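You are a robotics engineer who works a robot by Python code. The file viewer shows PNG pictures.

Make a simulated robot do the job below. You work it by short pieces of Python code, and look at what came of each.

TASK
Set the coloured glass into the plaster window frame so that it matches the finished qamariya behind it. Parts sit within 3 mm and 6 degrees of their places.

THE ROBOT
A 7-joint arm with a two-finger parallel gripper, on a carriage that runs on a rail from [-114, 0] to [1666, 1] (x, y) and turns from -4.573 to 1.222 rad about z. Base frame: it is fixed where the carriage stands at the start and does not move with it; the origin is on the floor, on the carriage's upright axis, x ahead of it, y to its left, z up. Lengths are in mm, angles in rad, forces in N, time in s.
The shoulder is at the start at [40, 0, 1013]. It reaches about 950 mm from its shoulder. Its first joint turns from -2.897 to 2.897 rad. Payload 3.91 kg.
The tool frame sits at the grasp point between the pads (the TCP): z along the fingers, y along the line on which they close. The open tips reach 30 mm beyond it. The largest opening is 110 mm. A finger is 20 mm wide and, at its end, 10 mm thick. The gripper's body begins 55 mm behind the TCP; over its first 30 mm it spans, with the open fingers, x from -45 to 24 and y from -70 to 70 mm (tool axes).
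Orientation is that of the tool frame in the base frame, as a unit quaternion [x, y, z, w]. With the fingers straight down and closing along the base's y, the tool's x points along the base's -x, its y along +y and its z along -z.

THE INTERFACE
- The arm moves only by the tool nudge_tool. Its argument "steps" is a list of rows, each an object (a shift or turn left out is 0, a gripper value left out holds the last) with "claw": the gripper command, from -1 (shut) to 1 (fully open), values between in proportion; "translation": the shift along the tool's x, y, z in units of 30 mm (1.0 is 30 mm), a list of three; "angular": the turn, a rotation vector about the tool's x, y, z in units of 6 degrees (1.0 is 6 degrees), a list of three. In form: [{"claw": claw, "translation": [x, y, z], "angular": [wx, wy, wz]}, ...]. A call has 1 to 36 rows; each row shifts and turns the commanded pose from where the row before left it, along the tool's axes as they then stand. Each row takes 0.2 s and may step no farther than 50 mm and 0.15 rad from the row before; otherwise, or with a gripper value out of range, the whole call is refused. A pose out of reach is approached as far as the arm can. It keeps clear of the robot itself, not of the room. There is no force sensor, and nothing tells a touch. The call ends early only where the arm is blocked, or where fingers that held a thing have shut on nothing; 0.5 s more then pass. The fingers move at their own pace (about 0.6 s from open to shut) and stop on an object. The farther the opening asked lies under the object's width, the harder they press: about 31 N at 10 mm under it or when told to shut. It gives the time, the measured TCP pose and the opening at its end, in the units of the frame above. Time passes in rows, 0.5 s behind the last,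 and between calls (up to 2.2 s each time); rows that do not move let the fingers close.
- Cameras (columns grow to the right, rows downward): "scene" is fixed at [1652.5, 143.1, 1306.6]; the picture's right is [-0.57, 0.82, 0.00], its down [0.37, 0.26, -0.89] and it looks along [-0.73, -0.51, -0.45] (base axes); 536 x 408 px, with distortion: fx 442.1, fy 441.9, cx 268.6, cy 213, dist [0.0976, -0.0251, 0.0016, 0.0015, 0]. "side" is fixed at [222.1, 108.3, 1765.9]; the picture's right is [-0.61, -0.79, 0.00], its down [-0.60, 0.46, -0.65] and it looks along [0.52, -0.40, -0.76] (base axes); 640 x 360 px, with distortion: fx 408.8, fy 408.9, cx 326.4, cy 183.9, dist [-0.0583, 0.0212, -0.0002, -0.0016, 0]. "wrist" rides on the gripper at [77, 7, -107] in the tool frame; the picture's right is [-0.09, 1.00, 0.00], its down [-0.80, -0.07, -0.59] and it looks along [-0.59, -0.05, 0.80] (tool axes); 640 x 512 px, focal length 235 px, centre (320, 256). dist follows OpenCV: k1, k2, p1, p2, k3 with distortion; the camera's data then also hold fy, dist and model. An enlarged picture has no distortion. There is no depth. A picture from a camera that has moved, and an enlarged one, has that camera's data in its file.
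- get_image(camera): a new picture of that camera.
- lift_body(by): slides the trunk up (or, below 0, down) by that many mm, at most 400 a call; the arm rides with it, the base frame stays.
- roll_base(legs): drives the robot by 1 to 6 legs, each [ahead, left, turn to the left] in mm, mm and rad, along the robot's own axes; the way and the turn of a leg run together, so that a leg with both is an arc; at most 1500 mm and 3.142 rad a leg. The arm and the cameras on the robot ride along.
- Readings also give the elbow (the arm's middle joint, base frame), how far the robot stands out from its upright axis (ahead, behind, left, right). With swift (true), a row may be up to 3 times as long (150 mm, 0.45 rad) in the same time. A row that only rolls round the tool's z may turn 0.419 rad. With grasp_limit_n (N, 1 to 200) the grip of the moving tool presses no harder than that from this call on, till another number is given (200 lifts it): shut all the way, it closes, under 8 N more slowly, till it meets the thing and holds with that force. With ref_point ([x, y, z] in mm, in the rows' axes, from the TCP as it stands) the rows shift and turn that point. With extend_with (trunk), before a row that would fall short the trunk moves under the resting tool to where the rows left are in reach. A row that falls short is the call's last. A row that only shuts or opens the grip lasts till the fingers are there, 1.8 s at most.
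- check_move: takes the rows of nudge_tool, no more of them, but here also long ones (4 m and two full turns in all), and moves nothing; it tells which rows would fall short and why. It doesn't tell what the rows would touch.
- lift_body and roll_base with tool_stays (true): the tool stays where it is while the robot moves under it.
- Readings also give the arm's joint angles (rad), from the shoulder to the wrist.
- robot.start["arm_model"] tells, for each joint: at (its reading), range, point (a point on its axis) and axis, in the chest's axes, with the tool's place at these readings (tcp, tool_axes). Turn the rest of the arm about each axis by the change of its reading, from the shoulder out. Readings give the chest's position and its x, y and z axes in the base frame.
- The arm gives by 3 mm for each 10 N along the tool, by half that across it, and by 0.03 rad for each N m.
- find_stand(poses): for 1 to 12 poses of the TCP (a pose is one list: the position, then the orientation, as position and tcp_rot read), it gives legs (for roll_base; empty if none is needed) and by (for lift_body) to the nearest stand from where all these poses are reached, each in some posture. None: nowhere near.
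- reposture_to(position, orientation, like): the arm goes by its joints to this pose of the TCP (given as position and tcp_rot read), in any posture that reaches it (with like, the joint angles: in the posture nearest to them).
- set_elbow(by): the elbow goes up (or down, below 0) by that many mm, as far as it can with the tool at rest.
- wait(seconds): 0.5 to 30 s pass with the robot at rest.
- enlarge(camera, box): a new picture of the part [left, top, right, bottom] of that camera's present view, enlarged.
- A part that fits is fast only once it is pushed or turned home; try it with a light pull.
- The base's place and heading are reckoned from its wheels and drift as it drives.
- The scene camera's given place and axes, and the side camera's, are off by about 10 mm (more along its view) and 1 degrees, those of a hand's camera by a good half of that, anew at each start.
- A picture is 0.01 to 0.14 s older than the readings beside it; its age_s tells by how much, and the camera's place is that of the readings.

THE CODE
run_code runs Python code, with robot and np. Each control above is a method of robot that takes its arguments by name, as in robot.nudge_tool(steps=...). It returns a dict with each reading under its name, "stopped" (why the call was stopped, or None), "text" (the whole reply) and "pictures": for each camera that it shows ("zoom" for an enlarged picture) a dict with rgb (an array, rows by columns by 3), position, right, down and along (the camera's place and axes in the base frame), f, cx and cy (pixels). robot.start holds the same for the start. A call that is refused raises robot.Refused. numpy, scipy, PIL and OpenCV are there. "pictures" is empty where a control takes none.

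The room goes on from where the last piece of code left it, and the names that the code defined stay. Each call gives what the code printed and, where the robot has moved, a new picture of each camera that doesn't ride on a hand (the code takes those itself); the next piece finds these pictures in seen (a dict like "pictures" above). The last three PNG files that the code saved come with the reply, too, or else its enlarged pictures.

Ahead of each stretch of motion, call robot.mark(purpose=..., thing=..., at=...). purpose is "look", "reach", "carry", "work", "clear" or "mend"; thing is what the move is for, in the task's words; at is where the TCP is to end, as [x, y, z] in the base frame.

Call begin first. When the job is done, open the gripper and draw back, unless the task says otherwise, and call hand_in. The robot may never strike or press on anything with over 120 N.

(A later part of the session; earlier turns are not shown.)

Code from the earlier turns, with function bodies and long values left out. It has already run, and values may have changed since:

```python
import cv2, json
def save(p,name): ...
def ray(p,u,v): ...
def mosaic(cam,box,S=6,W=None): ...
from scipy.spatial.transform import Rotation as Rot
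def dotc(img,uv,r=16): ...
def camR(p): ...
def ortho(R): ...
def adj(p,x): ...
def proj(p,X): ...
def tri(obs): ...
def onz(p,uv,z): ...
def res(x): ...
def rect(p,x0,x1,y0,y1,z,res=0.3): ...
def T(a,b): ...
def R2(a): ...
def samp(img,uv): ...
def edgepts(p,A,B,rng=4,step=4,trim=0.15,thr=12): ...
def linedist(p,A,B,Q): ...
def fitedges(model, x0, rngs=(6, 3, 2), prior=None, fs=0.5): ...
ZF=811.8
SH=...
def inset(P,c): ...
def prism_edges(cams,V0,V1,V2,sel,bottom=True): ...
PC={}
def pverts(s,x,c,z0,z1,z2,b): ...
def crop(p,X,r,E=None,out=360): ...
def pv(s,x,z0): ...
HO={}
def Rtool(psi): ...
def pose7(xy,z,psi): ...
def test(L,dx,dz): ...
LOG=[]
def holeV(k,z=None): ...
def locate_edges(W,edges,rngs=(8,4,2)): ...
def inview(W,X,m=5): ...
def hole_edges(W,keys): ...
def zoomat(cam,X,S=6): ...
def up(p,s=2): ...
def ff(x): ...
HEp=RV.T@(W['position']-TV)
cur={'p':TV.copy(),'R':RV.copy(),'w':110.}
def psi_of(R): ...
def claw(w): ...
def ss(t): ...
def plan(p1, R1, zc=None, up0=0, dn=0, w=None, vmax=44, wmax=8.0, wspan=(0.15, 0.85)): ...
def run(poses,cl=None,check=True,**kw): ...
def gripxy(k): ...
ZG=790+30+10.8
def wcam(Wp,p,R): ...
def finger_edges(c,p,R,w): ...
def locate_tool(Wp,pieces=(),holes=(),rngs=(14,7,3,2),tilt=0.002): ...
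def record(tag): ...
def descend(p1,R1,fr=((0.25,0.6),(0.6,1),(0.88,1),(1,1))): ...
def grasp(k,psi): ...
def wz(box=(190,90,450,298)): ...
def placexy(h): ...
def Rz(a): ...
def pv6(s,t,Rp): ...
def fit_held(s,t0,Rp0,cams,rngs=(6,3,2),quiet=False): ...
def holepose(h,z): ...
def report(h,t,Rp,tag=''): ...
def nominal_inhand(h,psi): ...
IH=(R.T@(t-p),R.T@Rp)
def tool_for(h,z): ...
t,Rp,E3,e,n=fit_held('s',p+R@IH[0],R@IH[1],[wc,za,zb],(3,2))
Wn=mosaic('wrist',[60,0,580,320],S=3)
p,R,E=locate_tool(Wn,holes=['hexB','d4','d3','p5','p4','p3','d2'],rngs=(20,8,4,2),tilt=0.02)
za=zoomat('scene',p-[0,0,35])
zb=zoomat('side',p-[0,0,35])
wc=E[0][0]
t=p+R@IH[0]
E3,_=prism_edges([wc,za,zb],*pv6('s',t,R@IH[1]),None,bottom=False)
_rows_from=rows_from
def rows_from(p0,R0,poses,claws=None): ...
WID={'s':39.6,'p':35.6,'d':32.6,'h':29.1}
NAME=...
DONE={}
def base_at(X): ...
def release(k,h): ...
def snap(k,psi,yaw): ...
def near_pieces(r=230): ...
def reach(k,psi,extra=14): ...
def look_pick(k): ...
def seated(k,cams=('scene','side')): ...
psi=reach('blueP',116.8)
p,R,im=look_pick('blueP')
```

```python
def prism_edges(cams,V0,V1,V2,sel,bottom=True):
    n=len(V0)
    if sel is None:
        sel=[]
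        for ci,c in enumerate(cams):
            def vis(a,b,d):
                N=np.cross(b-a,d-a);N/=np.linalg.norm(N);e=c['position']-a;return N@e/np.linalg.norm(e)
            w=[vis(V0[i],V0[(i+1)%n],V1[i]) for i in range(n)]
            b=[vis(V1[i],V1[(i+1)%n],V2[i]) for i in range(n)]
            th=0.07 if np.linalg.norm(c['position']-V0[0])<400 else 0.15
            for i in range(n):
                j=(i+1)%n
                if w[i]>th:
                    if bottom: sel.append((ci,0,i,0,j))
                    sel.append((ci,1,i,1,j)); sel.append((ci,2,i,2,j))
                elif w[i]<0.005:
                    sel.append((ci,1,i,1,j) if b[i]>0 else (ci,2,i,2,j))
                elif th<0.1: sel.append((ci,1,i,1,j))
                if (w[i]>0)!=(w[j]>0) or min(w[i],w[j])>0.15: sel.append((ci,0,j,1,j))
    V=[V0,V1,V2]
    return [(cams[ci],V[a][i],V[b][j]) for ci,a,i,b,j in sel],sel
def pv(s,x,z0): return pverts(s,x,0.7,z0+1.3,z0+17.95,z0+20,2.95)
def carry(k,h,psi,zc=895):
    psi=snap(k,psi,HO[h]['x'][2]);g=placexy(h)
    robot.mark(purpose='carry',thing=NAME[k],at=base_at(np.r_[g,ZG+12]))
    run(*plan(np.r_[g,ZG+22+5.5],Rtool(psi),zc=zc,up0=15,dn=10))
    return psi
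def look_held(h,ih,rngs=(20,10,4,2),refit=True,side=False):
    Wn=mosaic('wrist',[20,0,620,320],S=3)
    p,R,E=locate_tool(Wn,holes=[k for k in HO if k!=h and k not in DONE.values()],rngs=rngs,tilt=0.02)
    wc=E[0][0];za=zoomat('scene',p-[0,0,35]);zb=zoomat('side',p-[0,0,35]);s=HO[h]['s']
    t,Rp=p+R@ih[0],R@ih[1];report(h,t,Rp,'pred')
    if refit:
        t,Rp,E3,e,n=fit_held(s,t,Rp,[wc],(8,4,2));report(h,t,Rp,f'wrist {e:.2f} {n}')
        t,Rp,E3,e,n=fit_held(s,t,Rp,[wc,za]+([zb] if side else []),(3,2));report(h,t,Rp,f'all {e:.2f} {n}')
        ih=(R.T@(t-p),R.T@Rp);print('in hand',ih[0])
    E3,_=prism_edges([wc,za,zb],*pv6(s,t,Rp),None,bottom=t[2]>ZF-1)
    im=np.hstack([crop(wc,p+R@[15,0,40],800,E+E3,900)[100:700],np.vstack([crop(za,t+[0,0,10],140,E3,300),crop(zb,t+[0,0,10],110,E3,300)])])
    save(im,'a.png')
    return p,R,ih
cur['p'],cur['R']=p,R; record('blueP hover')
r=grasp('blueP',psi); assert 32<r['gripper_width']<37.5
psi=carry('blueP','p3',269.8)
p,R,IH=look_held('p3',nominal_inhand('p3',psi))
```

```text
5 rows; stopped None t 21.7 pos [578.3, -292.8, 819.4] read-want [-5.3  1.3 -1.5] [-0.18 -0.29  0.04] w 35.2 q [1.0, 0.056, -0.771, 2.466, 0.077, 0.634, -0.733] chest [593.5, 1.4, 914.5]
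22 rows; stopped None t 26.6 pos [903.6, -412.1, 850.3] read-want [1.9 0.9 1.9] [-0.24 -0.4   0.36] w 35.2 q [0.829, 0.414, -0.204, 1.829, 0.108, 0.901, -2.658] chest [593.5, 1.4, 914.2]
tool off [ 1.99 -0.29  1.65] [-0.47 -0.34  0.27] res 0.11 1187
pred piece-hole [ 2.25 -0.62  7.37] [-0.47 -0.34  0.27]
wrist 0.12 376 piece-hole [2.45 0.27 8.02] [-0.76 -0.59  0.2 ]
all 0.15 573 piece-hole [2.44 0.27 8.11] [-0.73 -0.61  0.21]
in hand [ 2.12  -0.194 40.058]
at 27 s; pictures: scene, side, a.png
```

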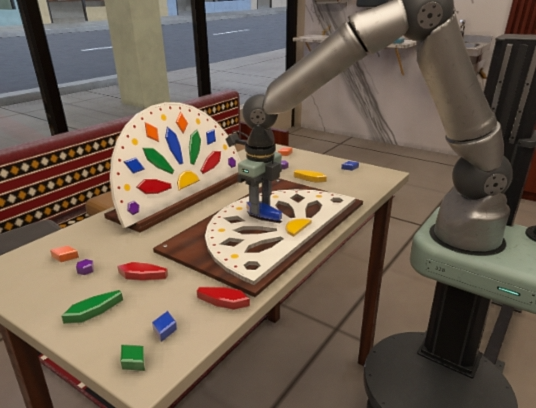

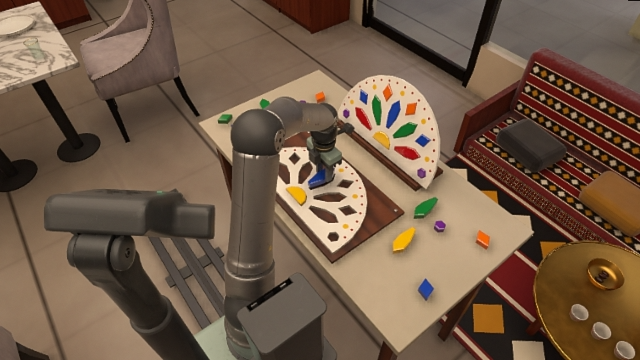

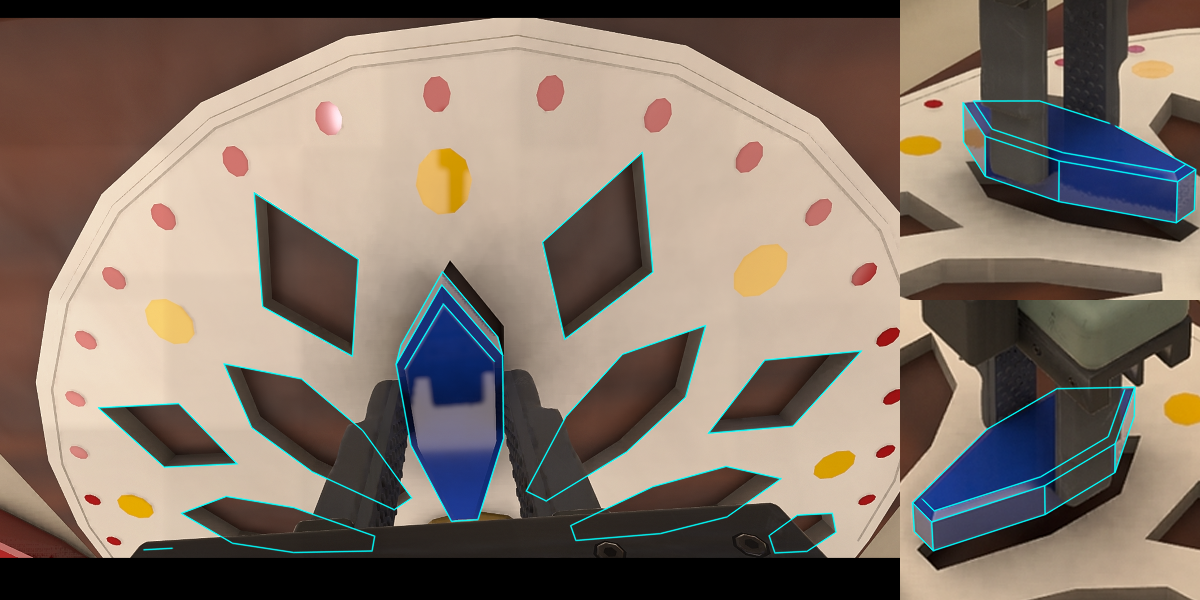

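```python
def misfit(h,t,Rp):
    # worst sideways offset of the piece's outline against the opening's, along the wall normals
    s=HO[h]['s'];P=SH[s];th,Rh=holepose(h,t[2])
    Q=((np.c_[P,np.zeros(len(P))]@Rp.T+t-th)@Rh)[:,:2]-P
    d=np.roll(P,-1,0)-P;d/=np.linalg.norm(d,axis=1)[:,None];n=np.c_[d[:,1],-d[:,0]]
    return max((Q*n).sum(1).max(),(np.roll(Q,-1,0)*n).sum(1).max())
def set_in(h):
    global p,R
    cur['p'],cur['R']=p,R; record(h+' hover')
    t=p+R@IH[0];m=misfit(h,t,R@IH[1]);print('misfit',round(m,2))
    if m>1.3:
        run(descend(*tool_for(h,ZF+1.6),fr=((0.4,0.6),(0.85,0.95),(1,1))))
        p,R,_=look_held(h,IH,(12,6,3,2),refit=False)
        cur['p'],cur['R']=p,R; record(h+' mouth')
        t=p+R@IH[0];m=misfit(h,t,R@IH[1]);print('misfit',round(m,2))
        if m>1.8: print('NOT lined up');return False
    zt=max(801.6,ZF+0.6+30-IH[0][2]);f0=np.clip((t[2]-ZF-0.5)/(t[2]-zt),0.08,0.5)
    pt,Rt=tool_for(h,zt)
    pt[:2]=p[:2]+(pt[:2]-p[:2])*0.8
    run(descend(pt,Rt,fr=((f0*0.7,1),(f0+0.15*(1-f0),1),(f0+0.55*(1-f0),1),(f0+0.88*(1-f0),1),(1,1))))
    p,R,_=look_held(h,IH,(20,10,4,2),refit=False)
    return True
set_in('p3')
```

```text
misfit 2.5
3 rows; stopped None t 27.4 pos [900.9, -413.0, 843.0] read-want [-0.7  1.1 -0.6] [ 0.38 -0.11 -0.35] w 35.2 q [0.833, 0.431, -0.204, 1.822, 0.11, 0.911, -2.655] chest [593.6, 1.3, 914.2]
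tool off [-0.06 -0.22  0.03] [ 0.22  0.07 -0.28] res 0.11 1166
pred piece-hole [-0.12 -0.07  1.63] [ 0.22  0.07 -0.28]
misfit 0.3
5 rows; stopped None t 28.8 pos [901.0, -413.0, 832.7] read-want [-0.6  1.1  0.2] [ 0.3  -0.03  0.3 ] w 35.2 q [0.838, 0.447, -0.199, 1.836, 0.112, 0.883, -2.665] chest [593.5, 1.4, 914.2]
tool off [-0.23  0.49 -0.01] [0.2  0.07 0.2 ] res 0.12 1103
pred piece-hole [-0.28  0.58 -9.47] [0.2  0.07 0.2 ]
at 29 s; pictures: scene, side, a.png
```

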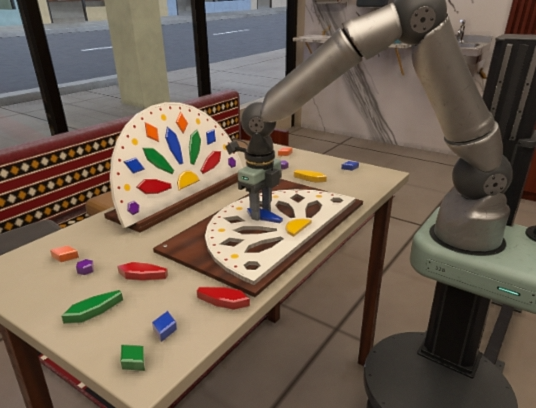

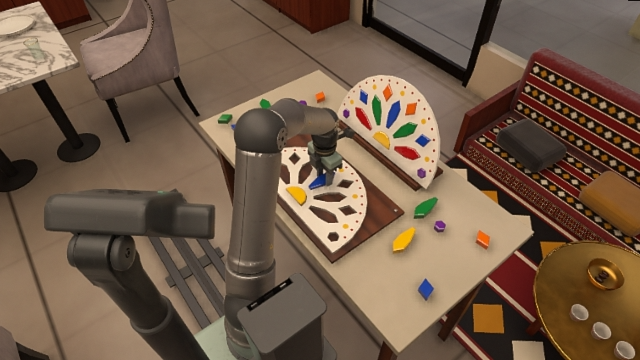

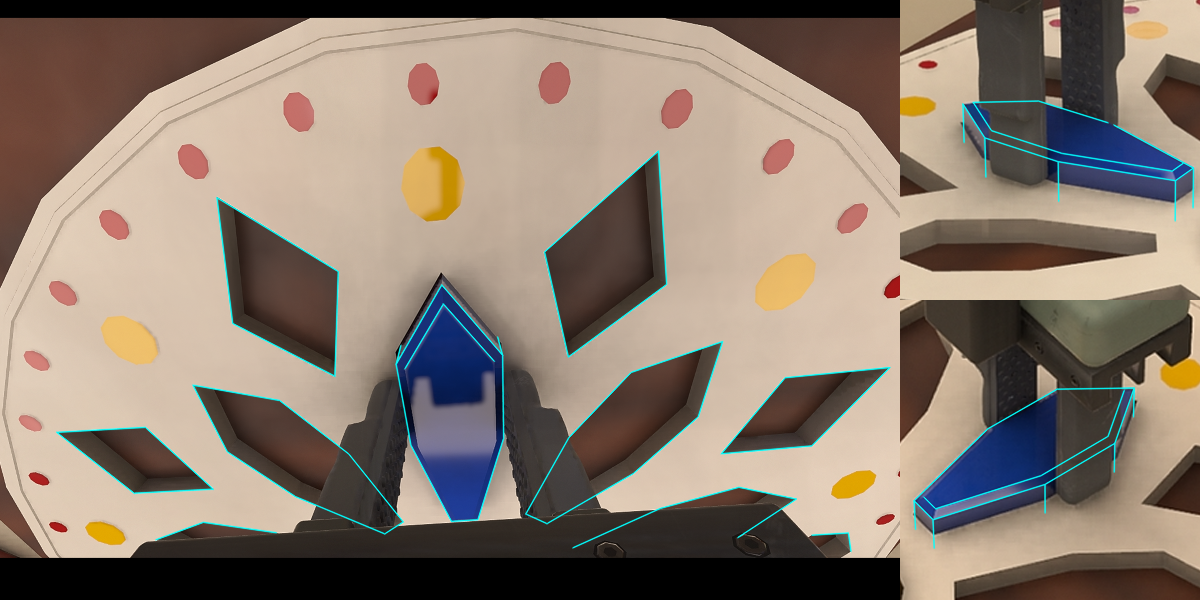

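```python
release('blueP','p3')
psi=reach('orange2',188.6,extra=12)
p,R,im=look_pick('orange2')
save(np.hstack([im,seated('blueP')]),'a.png')
```

```text
4 rows; stopped None t 30.2 pos [900.6, -411.8, 855.8] read-want [-1.   2.3 -0.7] [ 0.3  -0.03  0.3 ] w 44.2 q [0.836, 0.412, -0.201, 1.812, 0.101, 0.939, -2.656] chest [593.6, 1.4, 914.2]
16 rows; stopped None t 33.9 pos [454.1, -639.6, 840.2] read-want [-3.2 -6.7  0.1] [0.11 0.12 0.22] w 44.2 q [1.588, 0.915, -0.527, 1.056, 0.429, 1.269, -2.222] chest [594.9, -0.3, 912.4]
tool off [-4.61 -1.66  7.49] [ 0.08 -0.67  0.02] res 0.12 390
seated blueP [-0.44  0.67] 0.22 z 801.77 0.1 327
at 34 s; pictures: scene, side, a.png
```

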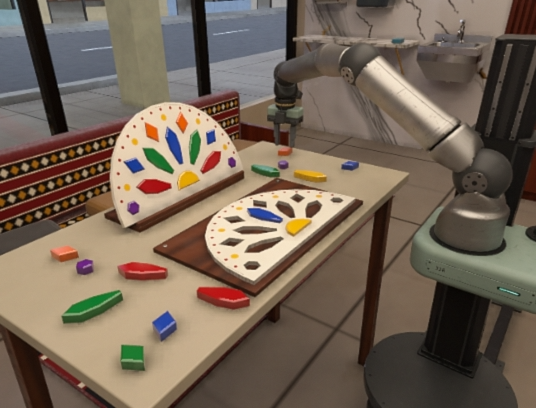

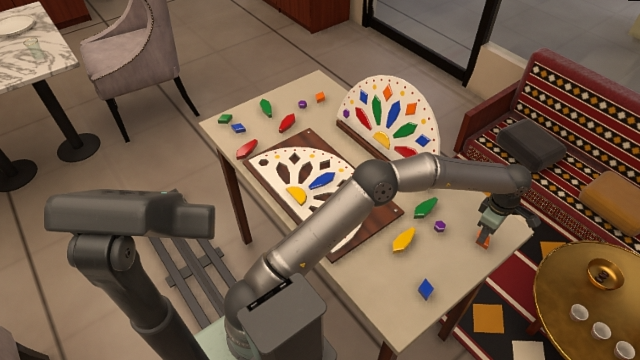

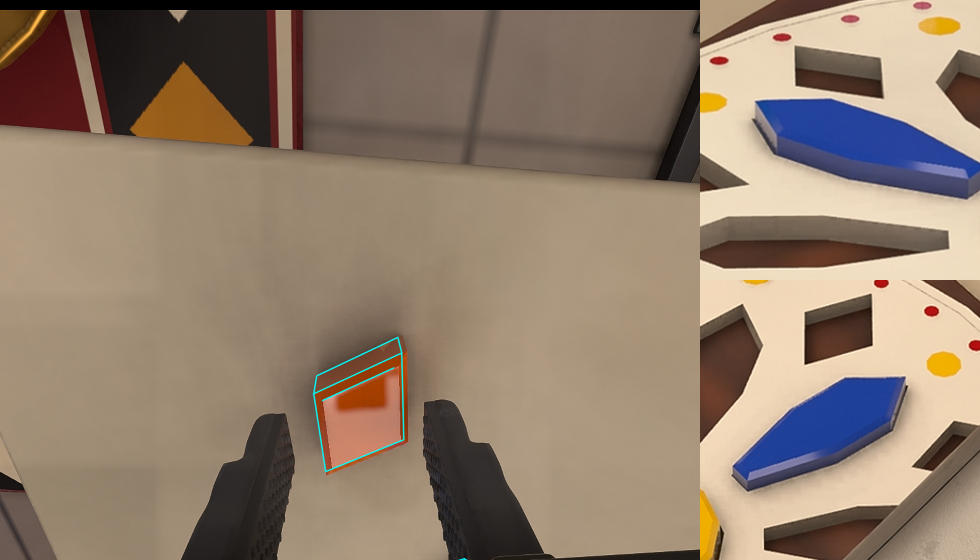

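```python
def coarse(c,ed,span=(7,7,3),sign=-1):
    # shift (mm) that lays the most edge points on picture edges of the right direction
    im=cv2.GaussianBlur(c['rgb'].astype(np.float32),(0,0),1.6)
    gx=cv2.Sobel(im,cv2.CV_32F,1,0)/8;gy=cv2.Sobel(im,cv2.CV_32F,0,1)/8
    X=[];N=[]
    for A,B in ed:
        a,b=proj(c,np.array([A,B]));L=np.linalg.norm(b-a);d=(b-a)/L
        for t in np.linspace(0.1,0.9,int(np.clip(L/10,2,14))): X.append(A+(B-A)*t);N.append([-d[1],d[0]])
    X=np.array(X);N=np.array(N);h,w=im.shape[:2]
    Gd=np.stack(np.meshgrid(np.arange(-span[0],span[0]+.01,.5),np.arange(-span[1],span[1]+.01,.5),np.arange(-span[2],span[2]+.01,1.)),-1).reshape(-1,3)
    sc=[]
    for g in np.array_split(Gd,30):
        uv=proj(c,X[None]+sign*g[:,None]).round().astype(int);u=uv[...,0].clip(0,w-1);v=uv[...,1].clip(0,h-1)
        m=np.linalg.norm(gx[v,u]*N[:,0,None]+gy[v,u]*N[:,1,None],axis=-1);sc.append(np.minimum(m,20).mean(1))
    sc=np.concatenate(sc);return Gd[sc.argmax()]
def locate_tool(Wp,pieces=(),holes=(),rngs=None,tilt=0.01):
    p0,R0=cur['p'],cur['R']; c0=wcam(Wp,p0,R0)
    ed=hole_edges(c0,holes)
    for k in pieces:
        d=PC[k];V0,V1,V2=pv(d['s'],d['x'],d.get('z',790))
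        if k in DONE: V0[:,2]=ZF+1
        E,_=prism_edges([c0],V0,V1,V2,None,bottom=k not in DONE)
        ed+=[(A,B) for _,A,B in E if inview(c0,A) and inview(c0,B)]
    def free(X):   # not behind the gripper's body or fingers
        q=R0.T@(X-p0);d=q-HEp
        if (HEp+d*(-52-HEp[2])/d[2])[0]<26: return False
        for xx in (10,0,-10):
            if d[0]<-1e-6:
                s=(xx-HEp[0])/d[0];y,z=(HEp+d*s)[1:]
                if s<1 and z<30 and LOG[-1]['gripper_width']/2+1<abs(y)<LOG[-1]['gripper_width']/2+15: return False
        return True
    ed=[(A,B) for A,B in ed if free((A+B)/2)]
    g=coarse(c0,ed)
    def model(x,sel):
        c=wcam(Wp,p0+x[:3],Rot.from_rotvec(x[3:]).as_matrix()@R0);return [(c,A,B) for A,B in ed],None
    x,e,n=fitedges(model,np.r_[g,0,0,0],(6,4,3,2) if len(holes) else (4,3,2,2),prior=lambda x:np.r_[x[:3]/20,np.repeat(x[3:5]/tilt/10,100),x[5]/0.1])
    print('coarse',g,'tool off',x[:3].round(2),np.degrees(x[3:]).round(2),'res',round(e,2),n)
    E,_=model(x,None)
    return p0+x[:3],Rot.from_rotvec(x[3:]).as_matrix()@R0,E
def look_pick(k):
    Wn=mosaic('wrist',[60,0,580,320],S=3)
    p,R,E=locate_tool(Wn,near_pieces(),tilt=0.002)
    im=crop(E[0][0],p+R@[25,0,40],500,E,700)[:560]
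    zs=[zoomat(c,p-[0,0,35]) for c in ('scene','side')]
    return p,R,np.hstack([im,np.vstack([crop(z,p-[0,0,35],90,finger_edges(z,p,R,LOG[-1]['gripper_width']),280) for z in zs])])
p,R,im=look_pick('orange2');save(im,'a.png');seated('sun');
```

```text
coarse [-0.5 -2.   0. ] tool off [-0.55 -2.13 -0.02] [-0.04  0.1   0.23] res 0.09 397
seated sun [0.72 0.53] -0.07 z 801.57 0.14 234
at 34 s; pictures: a.png
```

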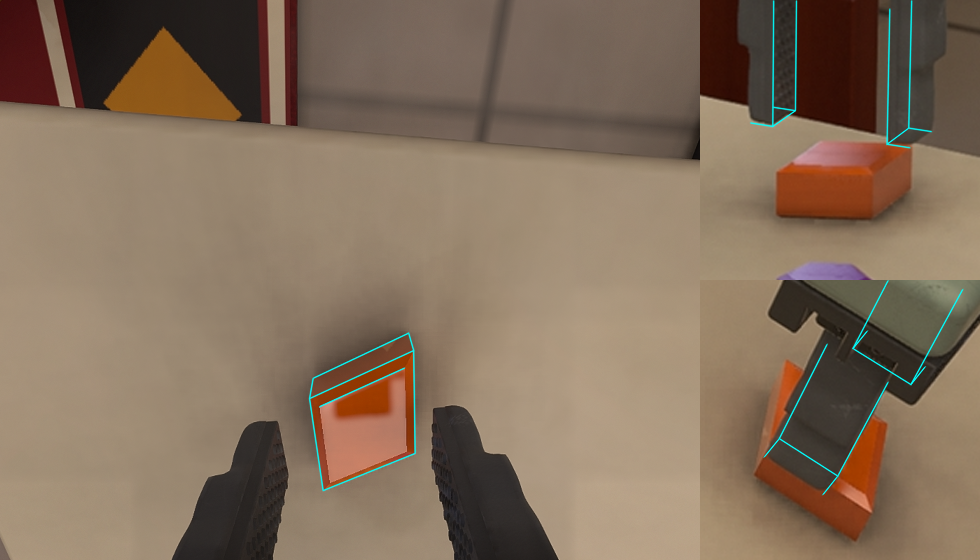

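```python
def look_held(h,ih,rngs=None,refit=True,side=False):
    Wn=mosaic('wrist',[20,0,620,320],S=3)
    p,R,E=locate_tool(Wn,pieces=list(DONE),holes=[k for k in HO if k!=h and k not in DONE.values()],tilt=0.02)
    wc=E[0][0];za=zoomat('scene',p-[0,0,35]);zb=zoomat('side',p-[0,0,35]);s=HO[h]['s']
    t,Rp=p+R@ih[0],R@ih[1];report(h,t,Rp,'pred')
    if refit:
        g=coarse(wc,[(A,B) for _,A,B in prism_edges([wc],*pv6(s,t,Rp),None)[0]],(3,3,2),sign=1)
        t,Rp,E3,e,n=fit_held(s,t+g,Rp,[wc],(4,3,2));report(h,t,Rp,f'wrist {e:.2f} {n}')
        t,Rp,E3,e,n=fit_held(s,t,Rp,[wc,za]+([zb] if side else []),(3,2));report(h,t,Rp,f'all {e:.2f} {n}')
        ih=(R.T@(t-p),R.T@Rp);print('in hand',ih[0])
    E3,_=prism_edges([wc,za,zb],*pv6(s,t,Rp),None,bottom=t[2]>ZF-1)
    im=np.hstack([crop(wc,p+R@[15,0,40],800,E+E3,900)[100:700],np.vstack([crop(za,t+[0,0,10],140 if s=='p' else 100,E3,300),crop(zb,t+[0,0,10],110 if s=='p' else 80,E3,300)])])
    save(im,'a.png');globals()['LAST']=(wc,za,zb)
    return p,R,ih
def seated(k,cams=('scene','side'),upd=False):
    d=PC[k];h=DONE[k];zs=[zoomat(c,np.r_[d['x'][:2],815]) for c in cams]
    def m(x,sel):
        V0,V1,V2=pv(d['s'],x,x[3]);V0[:,2]=ZF+1
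        return prism_edges(zs,V0,V1,V2,sel,bottom=False)
    try:
        x,e,n=fitedges(m,np.r_[HO[h]['x'],801.8],(3,2,1.5),prior=lambda x:np.repeat(np.r_[(x[:2]-HO[h]['x'][:2])/5,(x[3]-801.8)/2],20))
        print('seated',k,(x[:2]-HO[h]['x'][:2]).round(2),np.degrees(x[2]-HO[h]['x'][2]).round(2),'z',x[3].round(2),round(e,2),n)
        if np.linalg.norm(x[:2]-HO[h]['x'][:2])<1.3 and abs(x[3]-801.8)<0.6: d['x']=x[:3];d['z']=x[3]
    except Exception as ex: print(ex)
    return np.vstack([crop(z,np.r_[d['x'][:2],815],130,None,280) for z in zs])
seated('sun');seated('blueP')
def pick_carry(k,h,psi_to):
    global p,R,IH,psi
    cur['p'],cur['R']=p,R; record(k+' hover')
    r=grasp(k,psi); assert abs(r['gripper_width']-WID[PC[k]['s']]+0.4)<1.5
    psi=carry(k,h,psi_to)
    p,R,IH=look_held(h,nominal_inhand(h,psi))
pick_carry('orange2','d3',106.3)
```

```text
seated sun [0.73 0.54] -0.06 z 801.57 0.13 255
seated blueP [-0.43  0.68] 0.22 z 801.77 0.09 345
5 rows; stopped None t 35.4 pos [455.7, -635.7, 820.4] read-want [-1.6 -2.8 -0.5] [-0.01  0.11 -0.01] w 31.9 q [1.567, 0.927, -0.552, 1.107, 0.459, 1.223, -2.241] chest [594.9, -0.4, 912.2]
15 rows; stopped None t 38.9 pos [850.4, -455.0, 847.9] read-want [ 0.4 -0.5 -0.5] [ 0.09 -0.07 -0.08] w 31.9 q [0.445, 0.613, -0.923, 1.785, 0.564, 1.033, -0.297] chest [594.9, -0.3, 912.1]
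coarse [1.5 0.  0. ] tool off [ 1.09 -0.2   0.13] [ 0.15 -0.04 -0.26] res 0.17 1037
pred piece-hole [ 1.12 -0.09  5.83] [ 0.15 -0.04 -0.26]
wrist 0.07 229 piece-hole [0.65 0.62 6.33] [-0.21  0.34 -0.27]
all 0.08 288 piece-hole [0.64 0.54 6.21] [-0.28  0.42 -0.29]
in hand [ 0.749 -0.285 40.424]
at 39 s; pictures: scene, side, a.png
```

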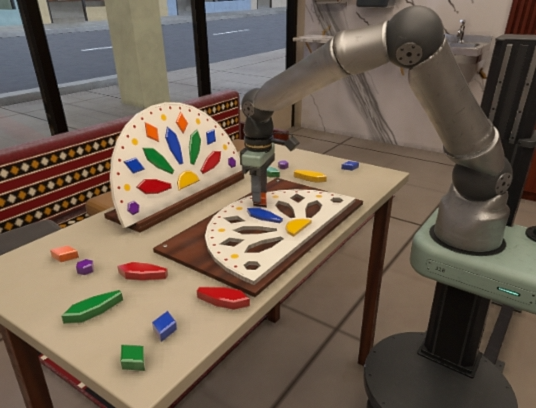

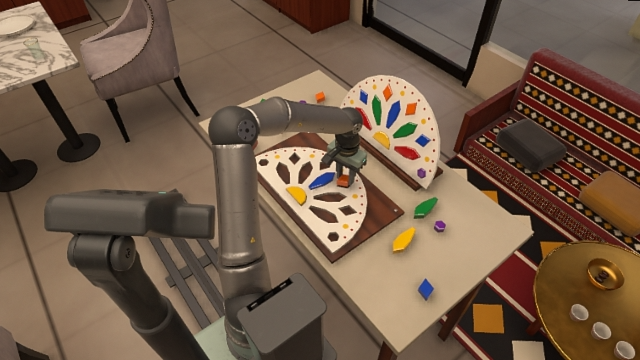

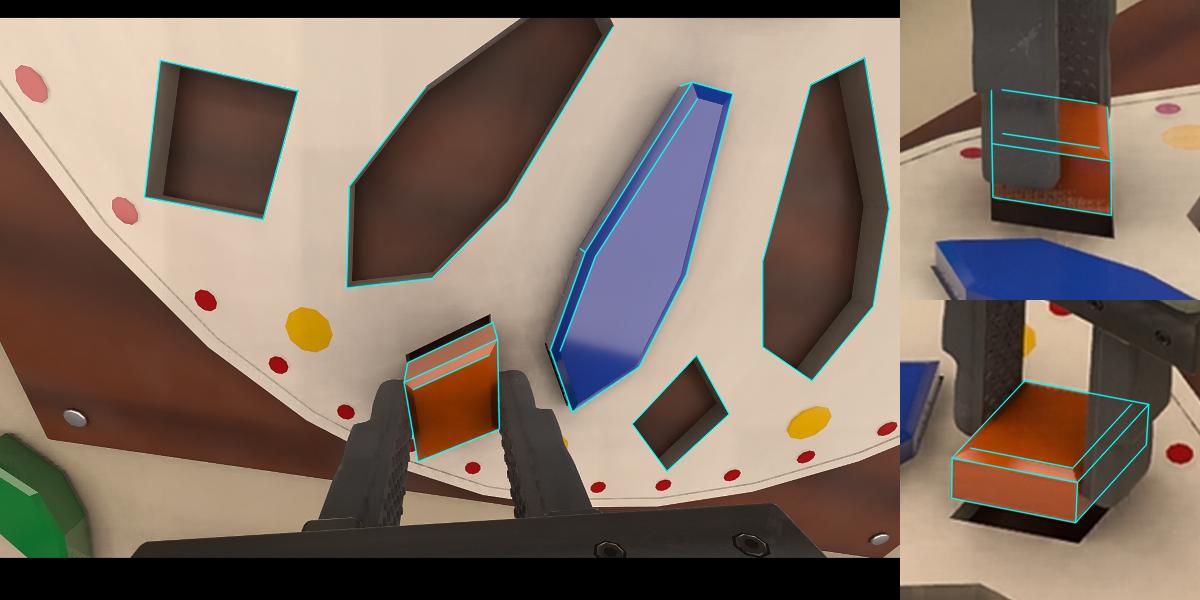

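```python
set_in('d3')
```

```text
misfit 0.89
5 rows; stopped None t 40.0 pos [850.7, -453.1, 834.3] read-want [0.3 2.2 1.8] [-0.28 -0.08  0.31] w 31.9 q [0.464, 0.625, -0.899, 1.805, 0.588, 1.002, -0.326] chest [595.0, -0.5, 912.2]
coarse [0. 1. 2.] tool off [0.04 1.14 1.47] [-0.16 -0.1   0.14] res 0.19 1031
pred piece-hole [ 0.29  1.18 -8.35] [-0.16 -0.1   0.14]
at 40 s; pictures: scene, side, a.png
```

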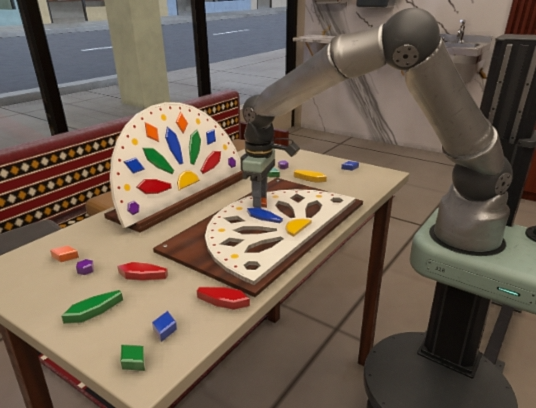

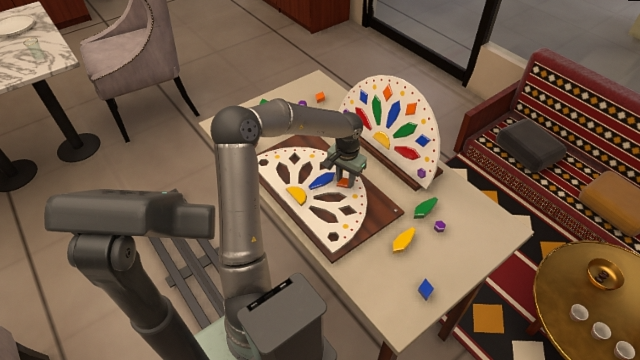

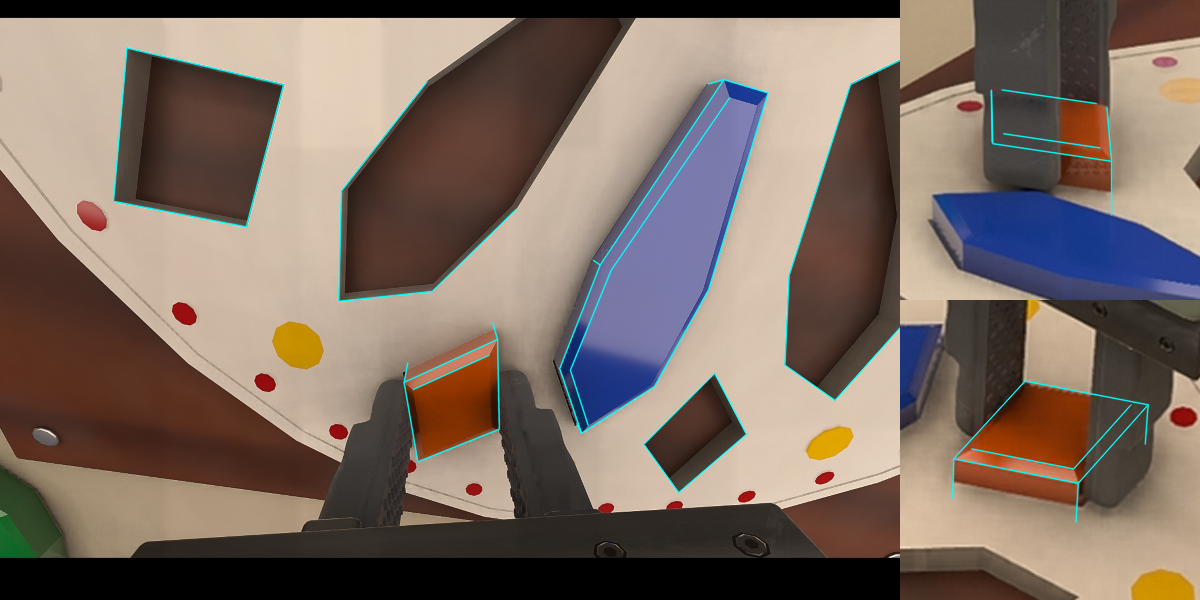

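```python
def release(k,h,rise=24):
    z=(p+R@IH[0])[2]; assert z<ZF-7
    p0,R0=cur['p'].copy(),cur['R'].copy();w=WID[PC[k]['s']]+9
    robot.mark(purpose='clear',thing=NAME[k],at=base_at(p0+[0,0,rise]))
    pre=[]
    if z-801.8>1.0: p0=p0-[0,0,z-802.1];pre=[(p0,R0)]
    ups=[4,13,24] if rise==24 else [4,16,rise-12,rise]
    run(pre+[(p0,R0)]+[(p0+[0,0,u],R0) for u in ups],[None]*len(pre)+[claw(w)]+[None]*len(ups))
    DONE[k]=h;PC[k]['x0']=PC[k]['x'];PC[k]['x']=HO[h]['x'].copy();PC[k]['z']=801.8
def next_piece(k,h,k2,psi2,extra=13):
    global p,R,psi
    release(k,h)
    psi=reach(k2,psi2,extra)
    p,R,im=look_pick(k2)
    save(np.hstack([im,seated(k)]),'a.png')
next_piece('orange2','d3','green2',92)
```

```text
5 rows; stopped None t 41.6 pos [847.9, -454.5, 855.4] read-want [-2.5  0.8  0.2] [ 0.04 -0.04  0.31] w 42.0 q [0.454, 0.595, -0.92, 1.778, 0.552, 1.052, -0.3] chest [595.0, -0.4, 912.1]
10 rows; stopped None t 44.0 pos [632.5, -582.4, 840.6] read-want [-3.2 -1.7  0.5] [0.08 0.24 0.32] w 49.3 q [1.011, 0.819, -0.906, 1.478, 0.668, 1.175, -0.496] chest [593.3, 0.5, 913.5]
coarse [-0.5  0.   1. ] tool off [-0.57  0.04  0.53] [0.13 0.08 0.38] res 0.12 705
seated orange2 [0.24 1.33] 0.1 z 801.72 0.07 217
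at 44 s; pictures: scene, side, a.png
```

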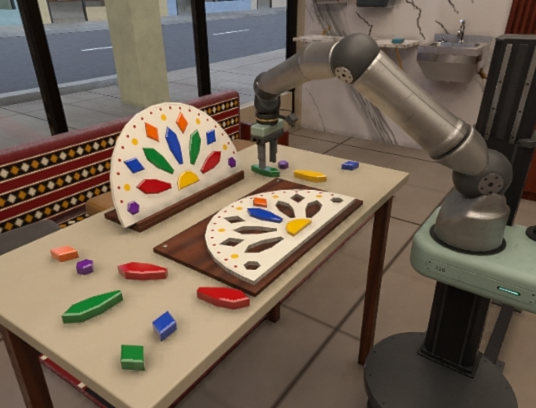

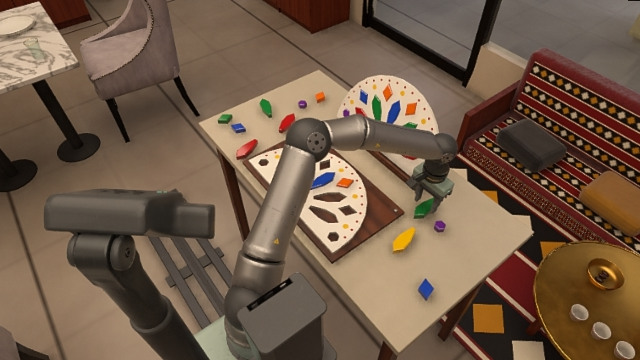

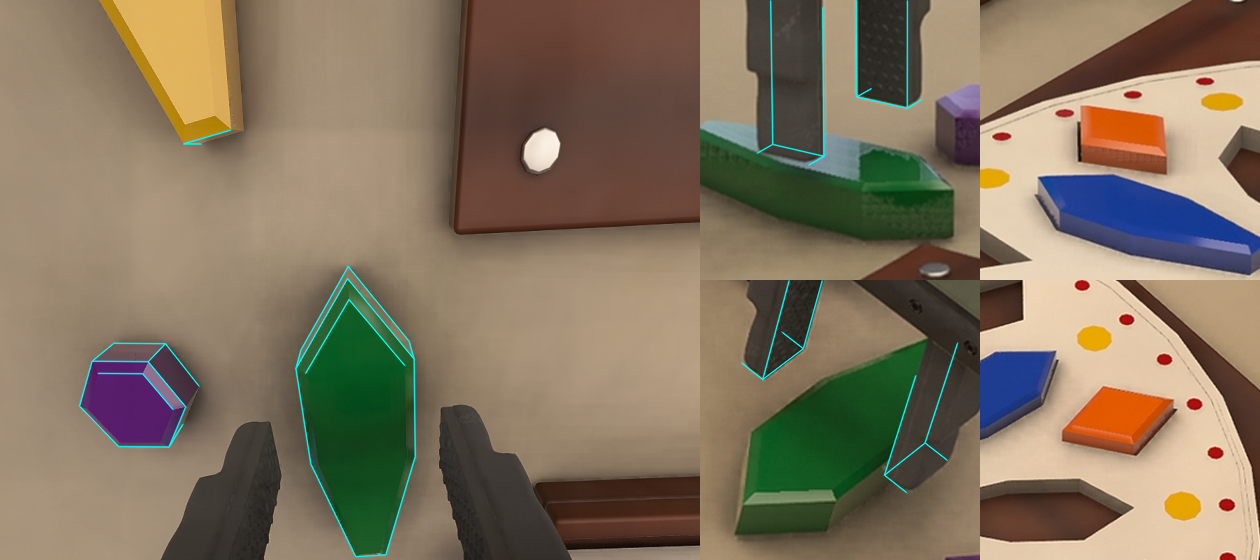

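```python
PC['orange2']['x']=HO['d3']['x']+[0.24,1.33,0.002]
pick_carry('green2','p4',233.8)
```

```text
5 rows; stopped None t 45.6 pos [633.0, -583.6, 821.6] read-want [-2.7 -2.9  0.7] [-0.24  0.08 -0.01] w 35.6 q [1.016, 0.836, -0.887, 1.503, 0.688, 1.131, -0.503] chest [593.3, 0.5, 913.5]
21 rows; stopped None t 50.2 pos [832.9, -391.7, 846.5] read-want [-0.3 -1.1 -1.9] [-0.31  0.1  -0.18] w 35.6 q [0.738, 0.319, -0.417, 2.012, 0.169, 0.84, -2.185] chest [594.2, 0.3, 912.8]
coarse [ 0.5 -1.  -2. ] tool off [ 1.02 -0.94 -2.05] [-0.28  0.05 -0.42] res 0.13 1102
pred piece-hole [ 0.97 -1.13  3.67] [-0.28  0.05 -0.42]
wrist 0.10 376 piece-hole [ 1.24 -1.01  3.74] [-0.41  0.06 -0.42]
all 0.12 505 piece-hole [ 1.27 -0.98  3.63] [-0.39  0.08 -0.42]
in hand [ 2.706 -0.156 40.84 ]
at 50 s; pictures: scene, side, a.png
```

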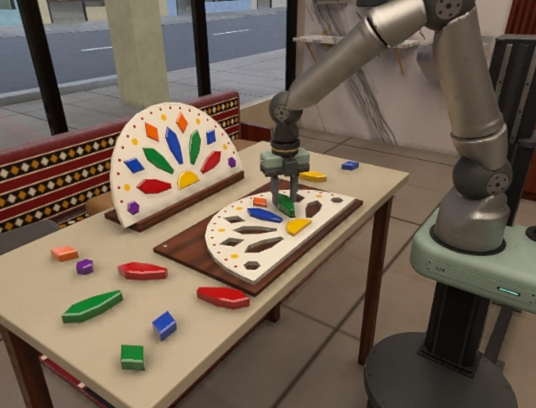

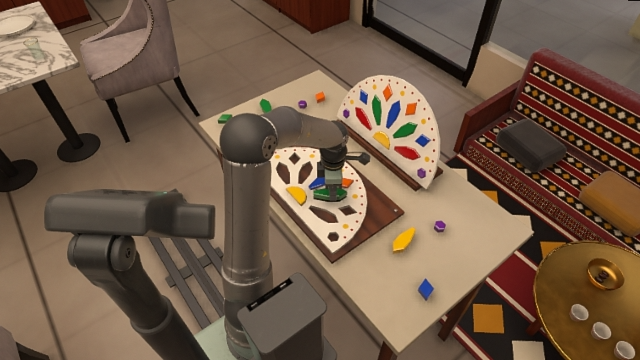

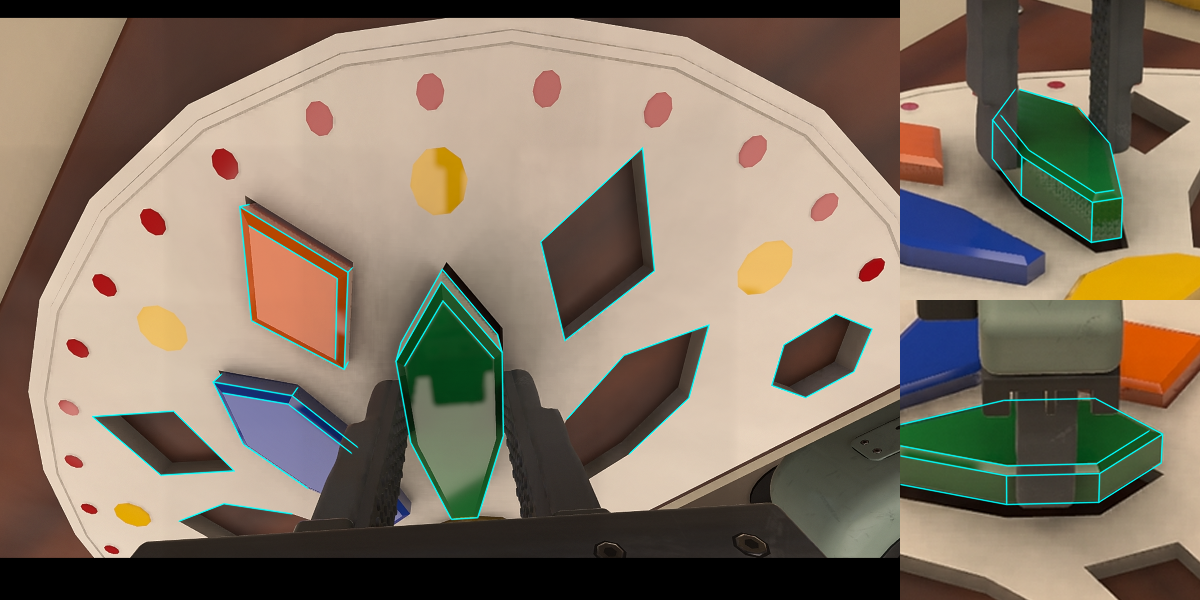

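```python
set_in('p4')
```

```text
misfit 1.95
3 rows; stopped None t 51.2 pos [831.5, -389.7, 847.1] read-want [-1.3  1.1  2.7] [ 0.05 -0.28  0.33] w 35.6 q [0.747, 0.316, -0.412, 2.019, 0.176, 0.838, -2.206] chest [594.2, 0.2, 912.8]
coarse [0.5 0.5 1. ] tool off [-0.14  0.62  1.14] [-0.1  -0.3   0.16] res 0.13 1108
pred piece-hole [0.07 0.55 2.74] [-0.1  -0.3   0.16]
misfit 0.54
5 rows; stopped None t 52.5 pos [832.8, -390.8, 832.2] read-want [-0.  -0.1 -0.4] [ 0.46 -0.08  0.23] w 35.6 q [0.752, 0.344, -0.405, 2.025, 0.188, 0.815, -2.211] chest [594.2, 0.3, 912.8]
coarse [1.  0.5 0. ] tool off [0.79 0.22 0.25] [0.28 0.   0.11] res 0.13 1065
pred piece-hole [ 0.76  0.54 -9.96] [0.28 0.   0.11]
at 53 s; pictures: scene, side, a.png
```

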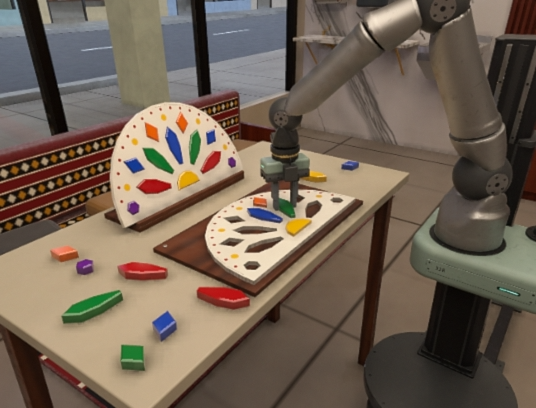

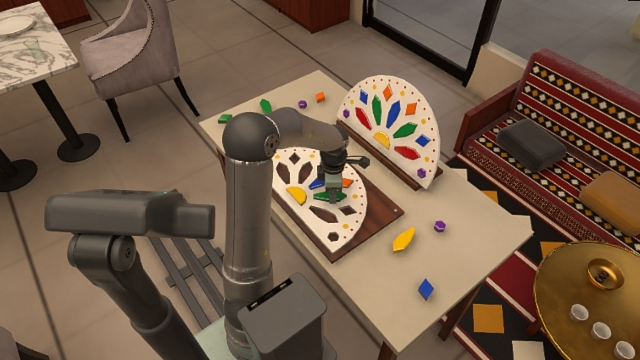

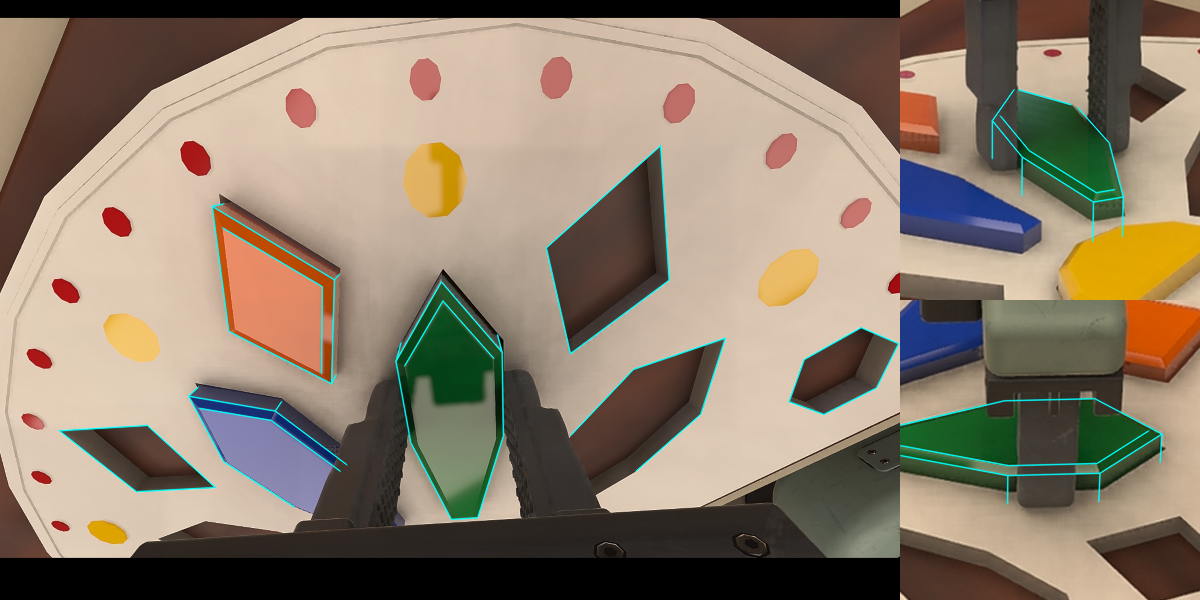

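```python
next_piece('green2','p4','purple2',236.8,extra=15.5)
```

```text
4 rows; stopped None t 54.4 pos [832.3, -390.0, 858.7] read-want [-0.5  0.7  2.1] [ 0.2  -0.08  0.23] w 44.2 q [0.71, 0.307, -0.456, 2.0, 0.178, 0.88, -2.206] chest [594.2, 0.3, 913.3]
12 rows; stopped None t 57.3 pos [559.7, -575.1, 839.9] read-want [-4.4 -4.1 -0.2] [0.2  0.11 0.1 ] w 44.2 q [1.436, 0.658, -0.386, 1.491, 0.265, 1.049, -2.878] chest [592.8, -0.4, 913.1]
coarse [-1.  -1.5  0. ] tool off [-0.77 -1.28 -0.64] [0.09 0.26 0.04] res 0.1 431
seated green2 [0.8  0.36] 0.14 z 801.72 0.1 191
at 57 s; pictures: scene, side, a.png
```

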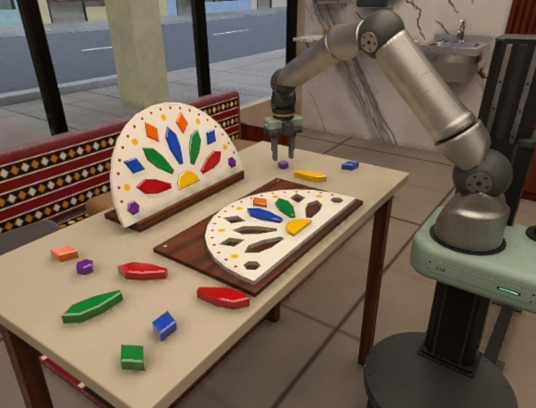

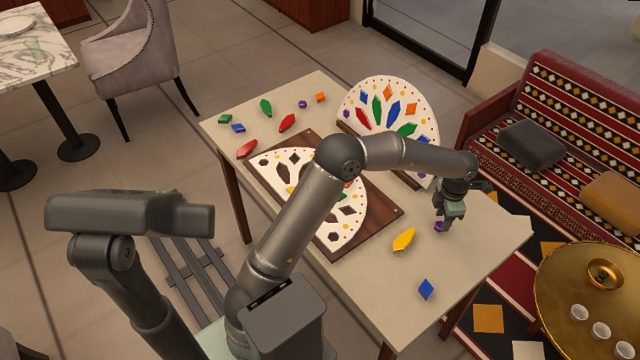

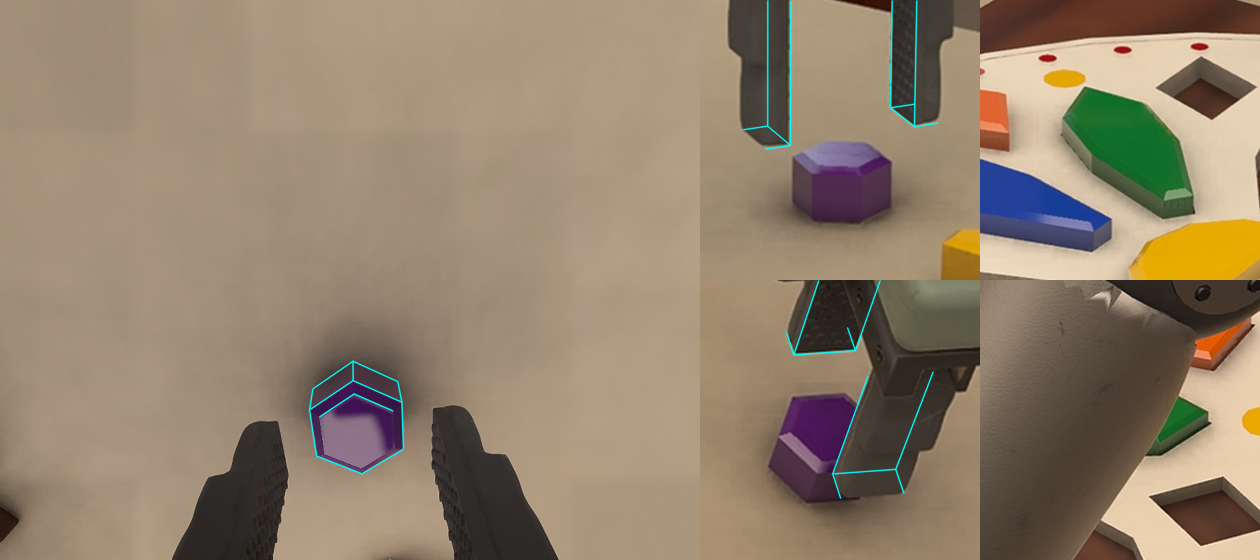

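```python
pick_carry('purple2','hexB',239.9)
```

```text
5 rows; stopped None t 59.2 pos [562.0, -574.7, 821.2] read-want [-2.1 -3.7  0.3] [0.25 0.26 0.1 ] w 28.3 q [1.48, 0.663, -0.312, 1.518, 0.223, 0.998, -2.847] chest [592.8, -0.4, 913.1]
12 rows; stopped None t 62.0 pos [721.4, -300.7, 849.0] read-want [0.7 3.1 0.6] [ 0.11 -0.2   0.14] w 28.3 q [1.07, 0.016, -0.222, 2.386, 0.01, 0.744, -2.346] chest [592.8, -0.4, 913.1]
coarse [ 3.   1.5 -1. ] tool off [ 2.66  1.79 -0.47] [ 0.09 -0.07 -0.08] res 0.12 954
pred piece-hole [2.71 1.85 5.23] [ 0.09 -0.07 -0.08]
wrist 0.09 245 piece-hole [2.56 1.1  4.6 ] [ 0.03 -0.56  0.02]
all 0.11 319 piece-hole [2.53 1.1  4.65] [ 0.07 -0.52  0.13]
in hand [ 0.747 -0.217 41.379]
at 62 s; pictures: scene, side, a.png
```

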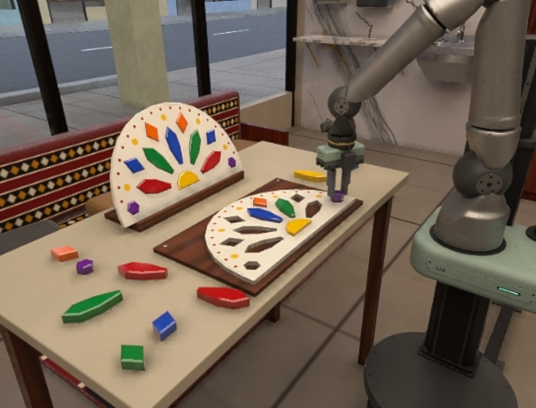

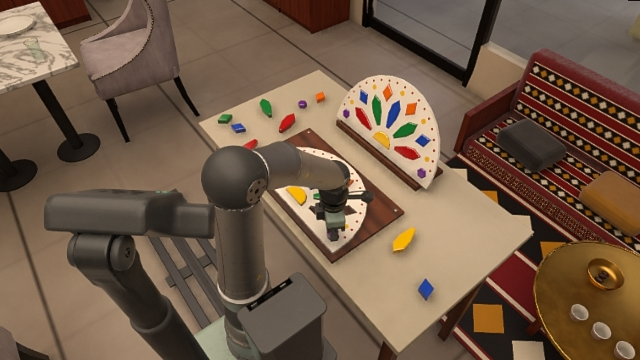

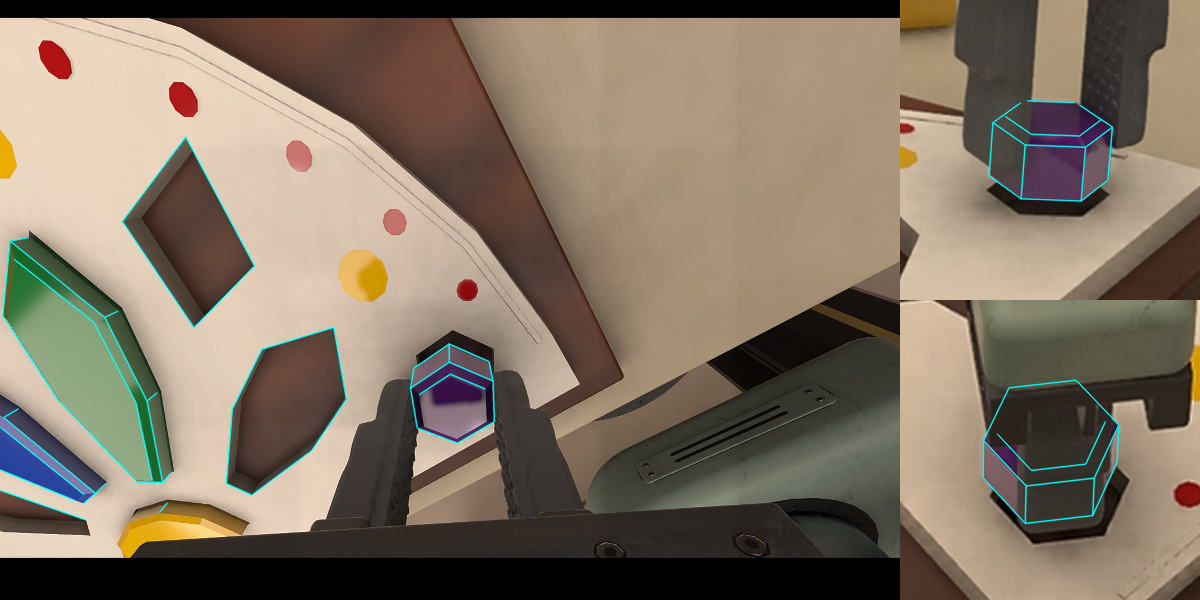

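```python
set_in('hexB')
```

```text
misfit 2.76
3 rows; stopped None t 62.9 pos [716.1, -301.8, 847.0] read-want [-5.1  1.2  2.1] [-0.18 -0.15  0.34] w 28.3 q [1.073, 0.017, -0.227, 2.389, -0.002, 0.737, -2.347] chest [592.8, -0.4, 913.1]
coarse [-2.  0.  2.] tool off [-2.55 -0.11  1.78] [-0.23 -0.1   0.12] res 0.11 944
pred piece-hole [-2.47 -0.28  3.38] [-0.23 -0.1   0.12]
misfit 2.3
NOT lined up
at 63 s; pictures: scene, side, a.png
```

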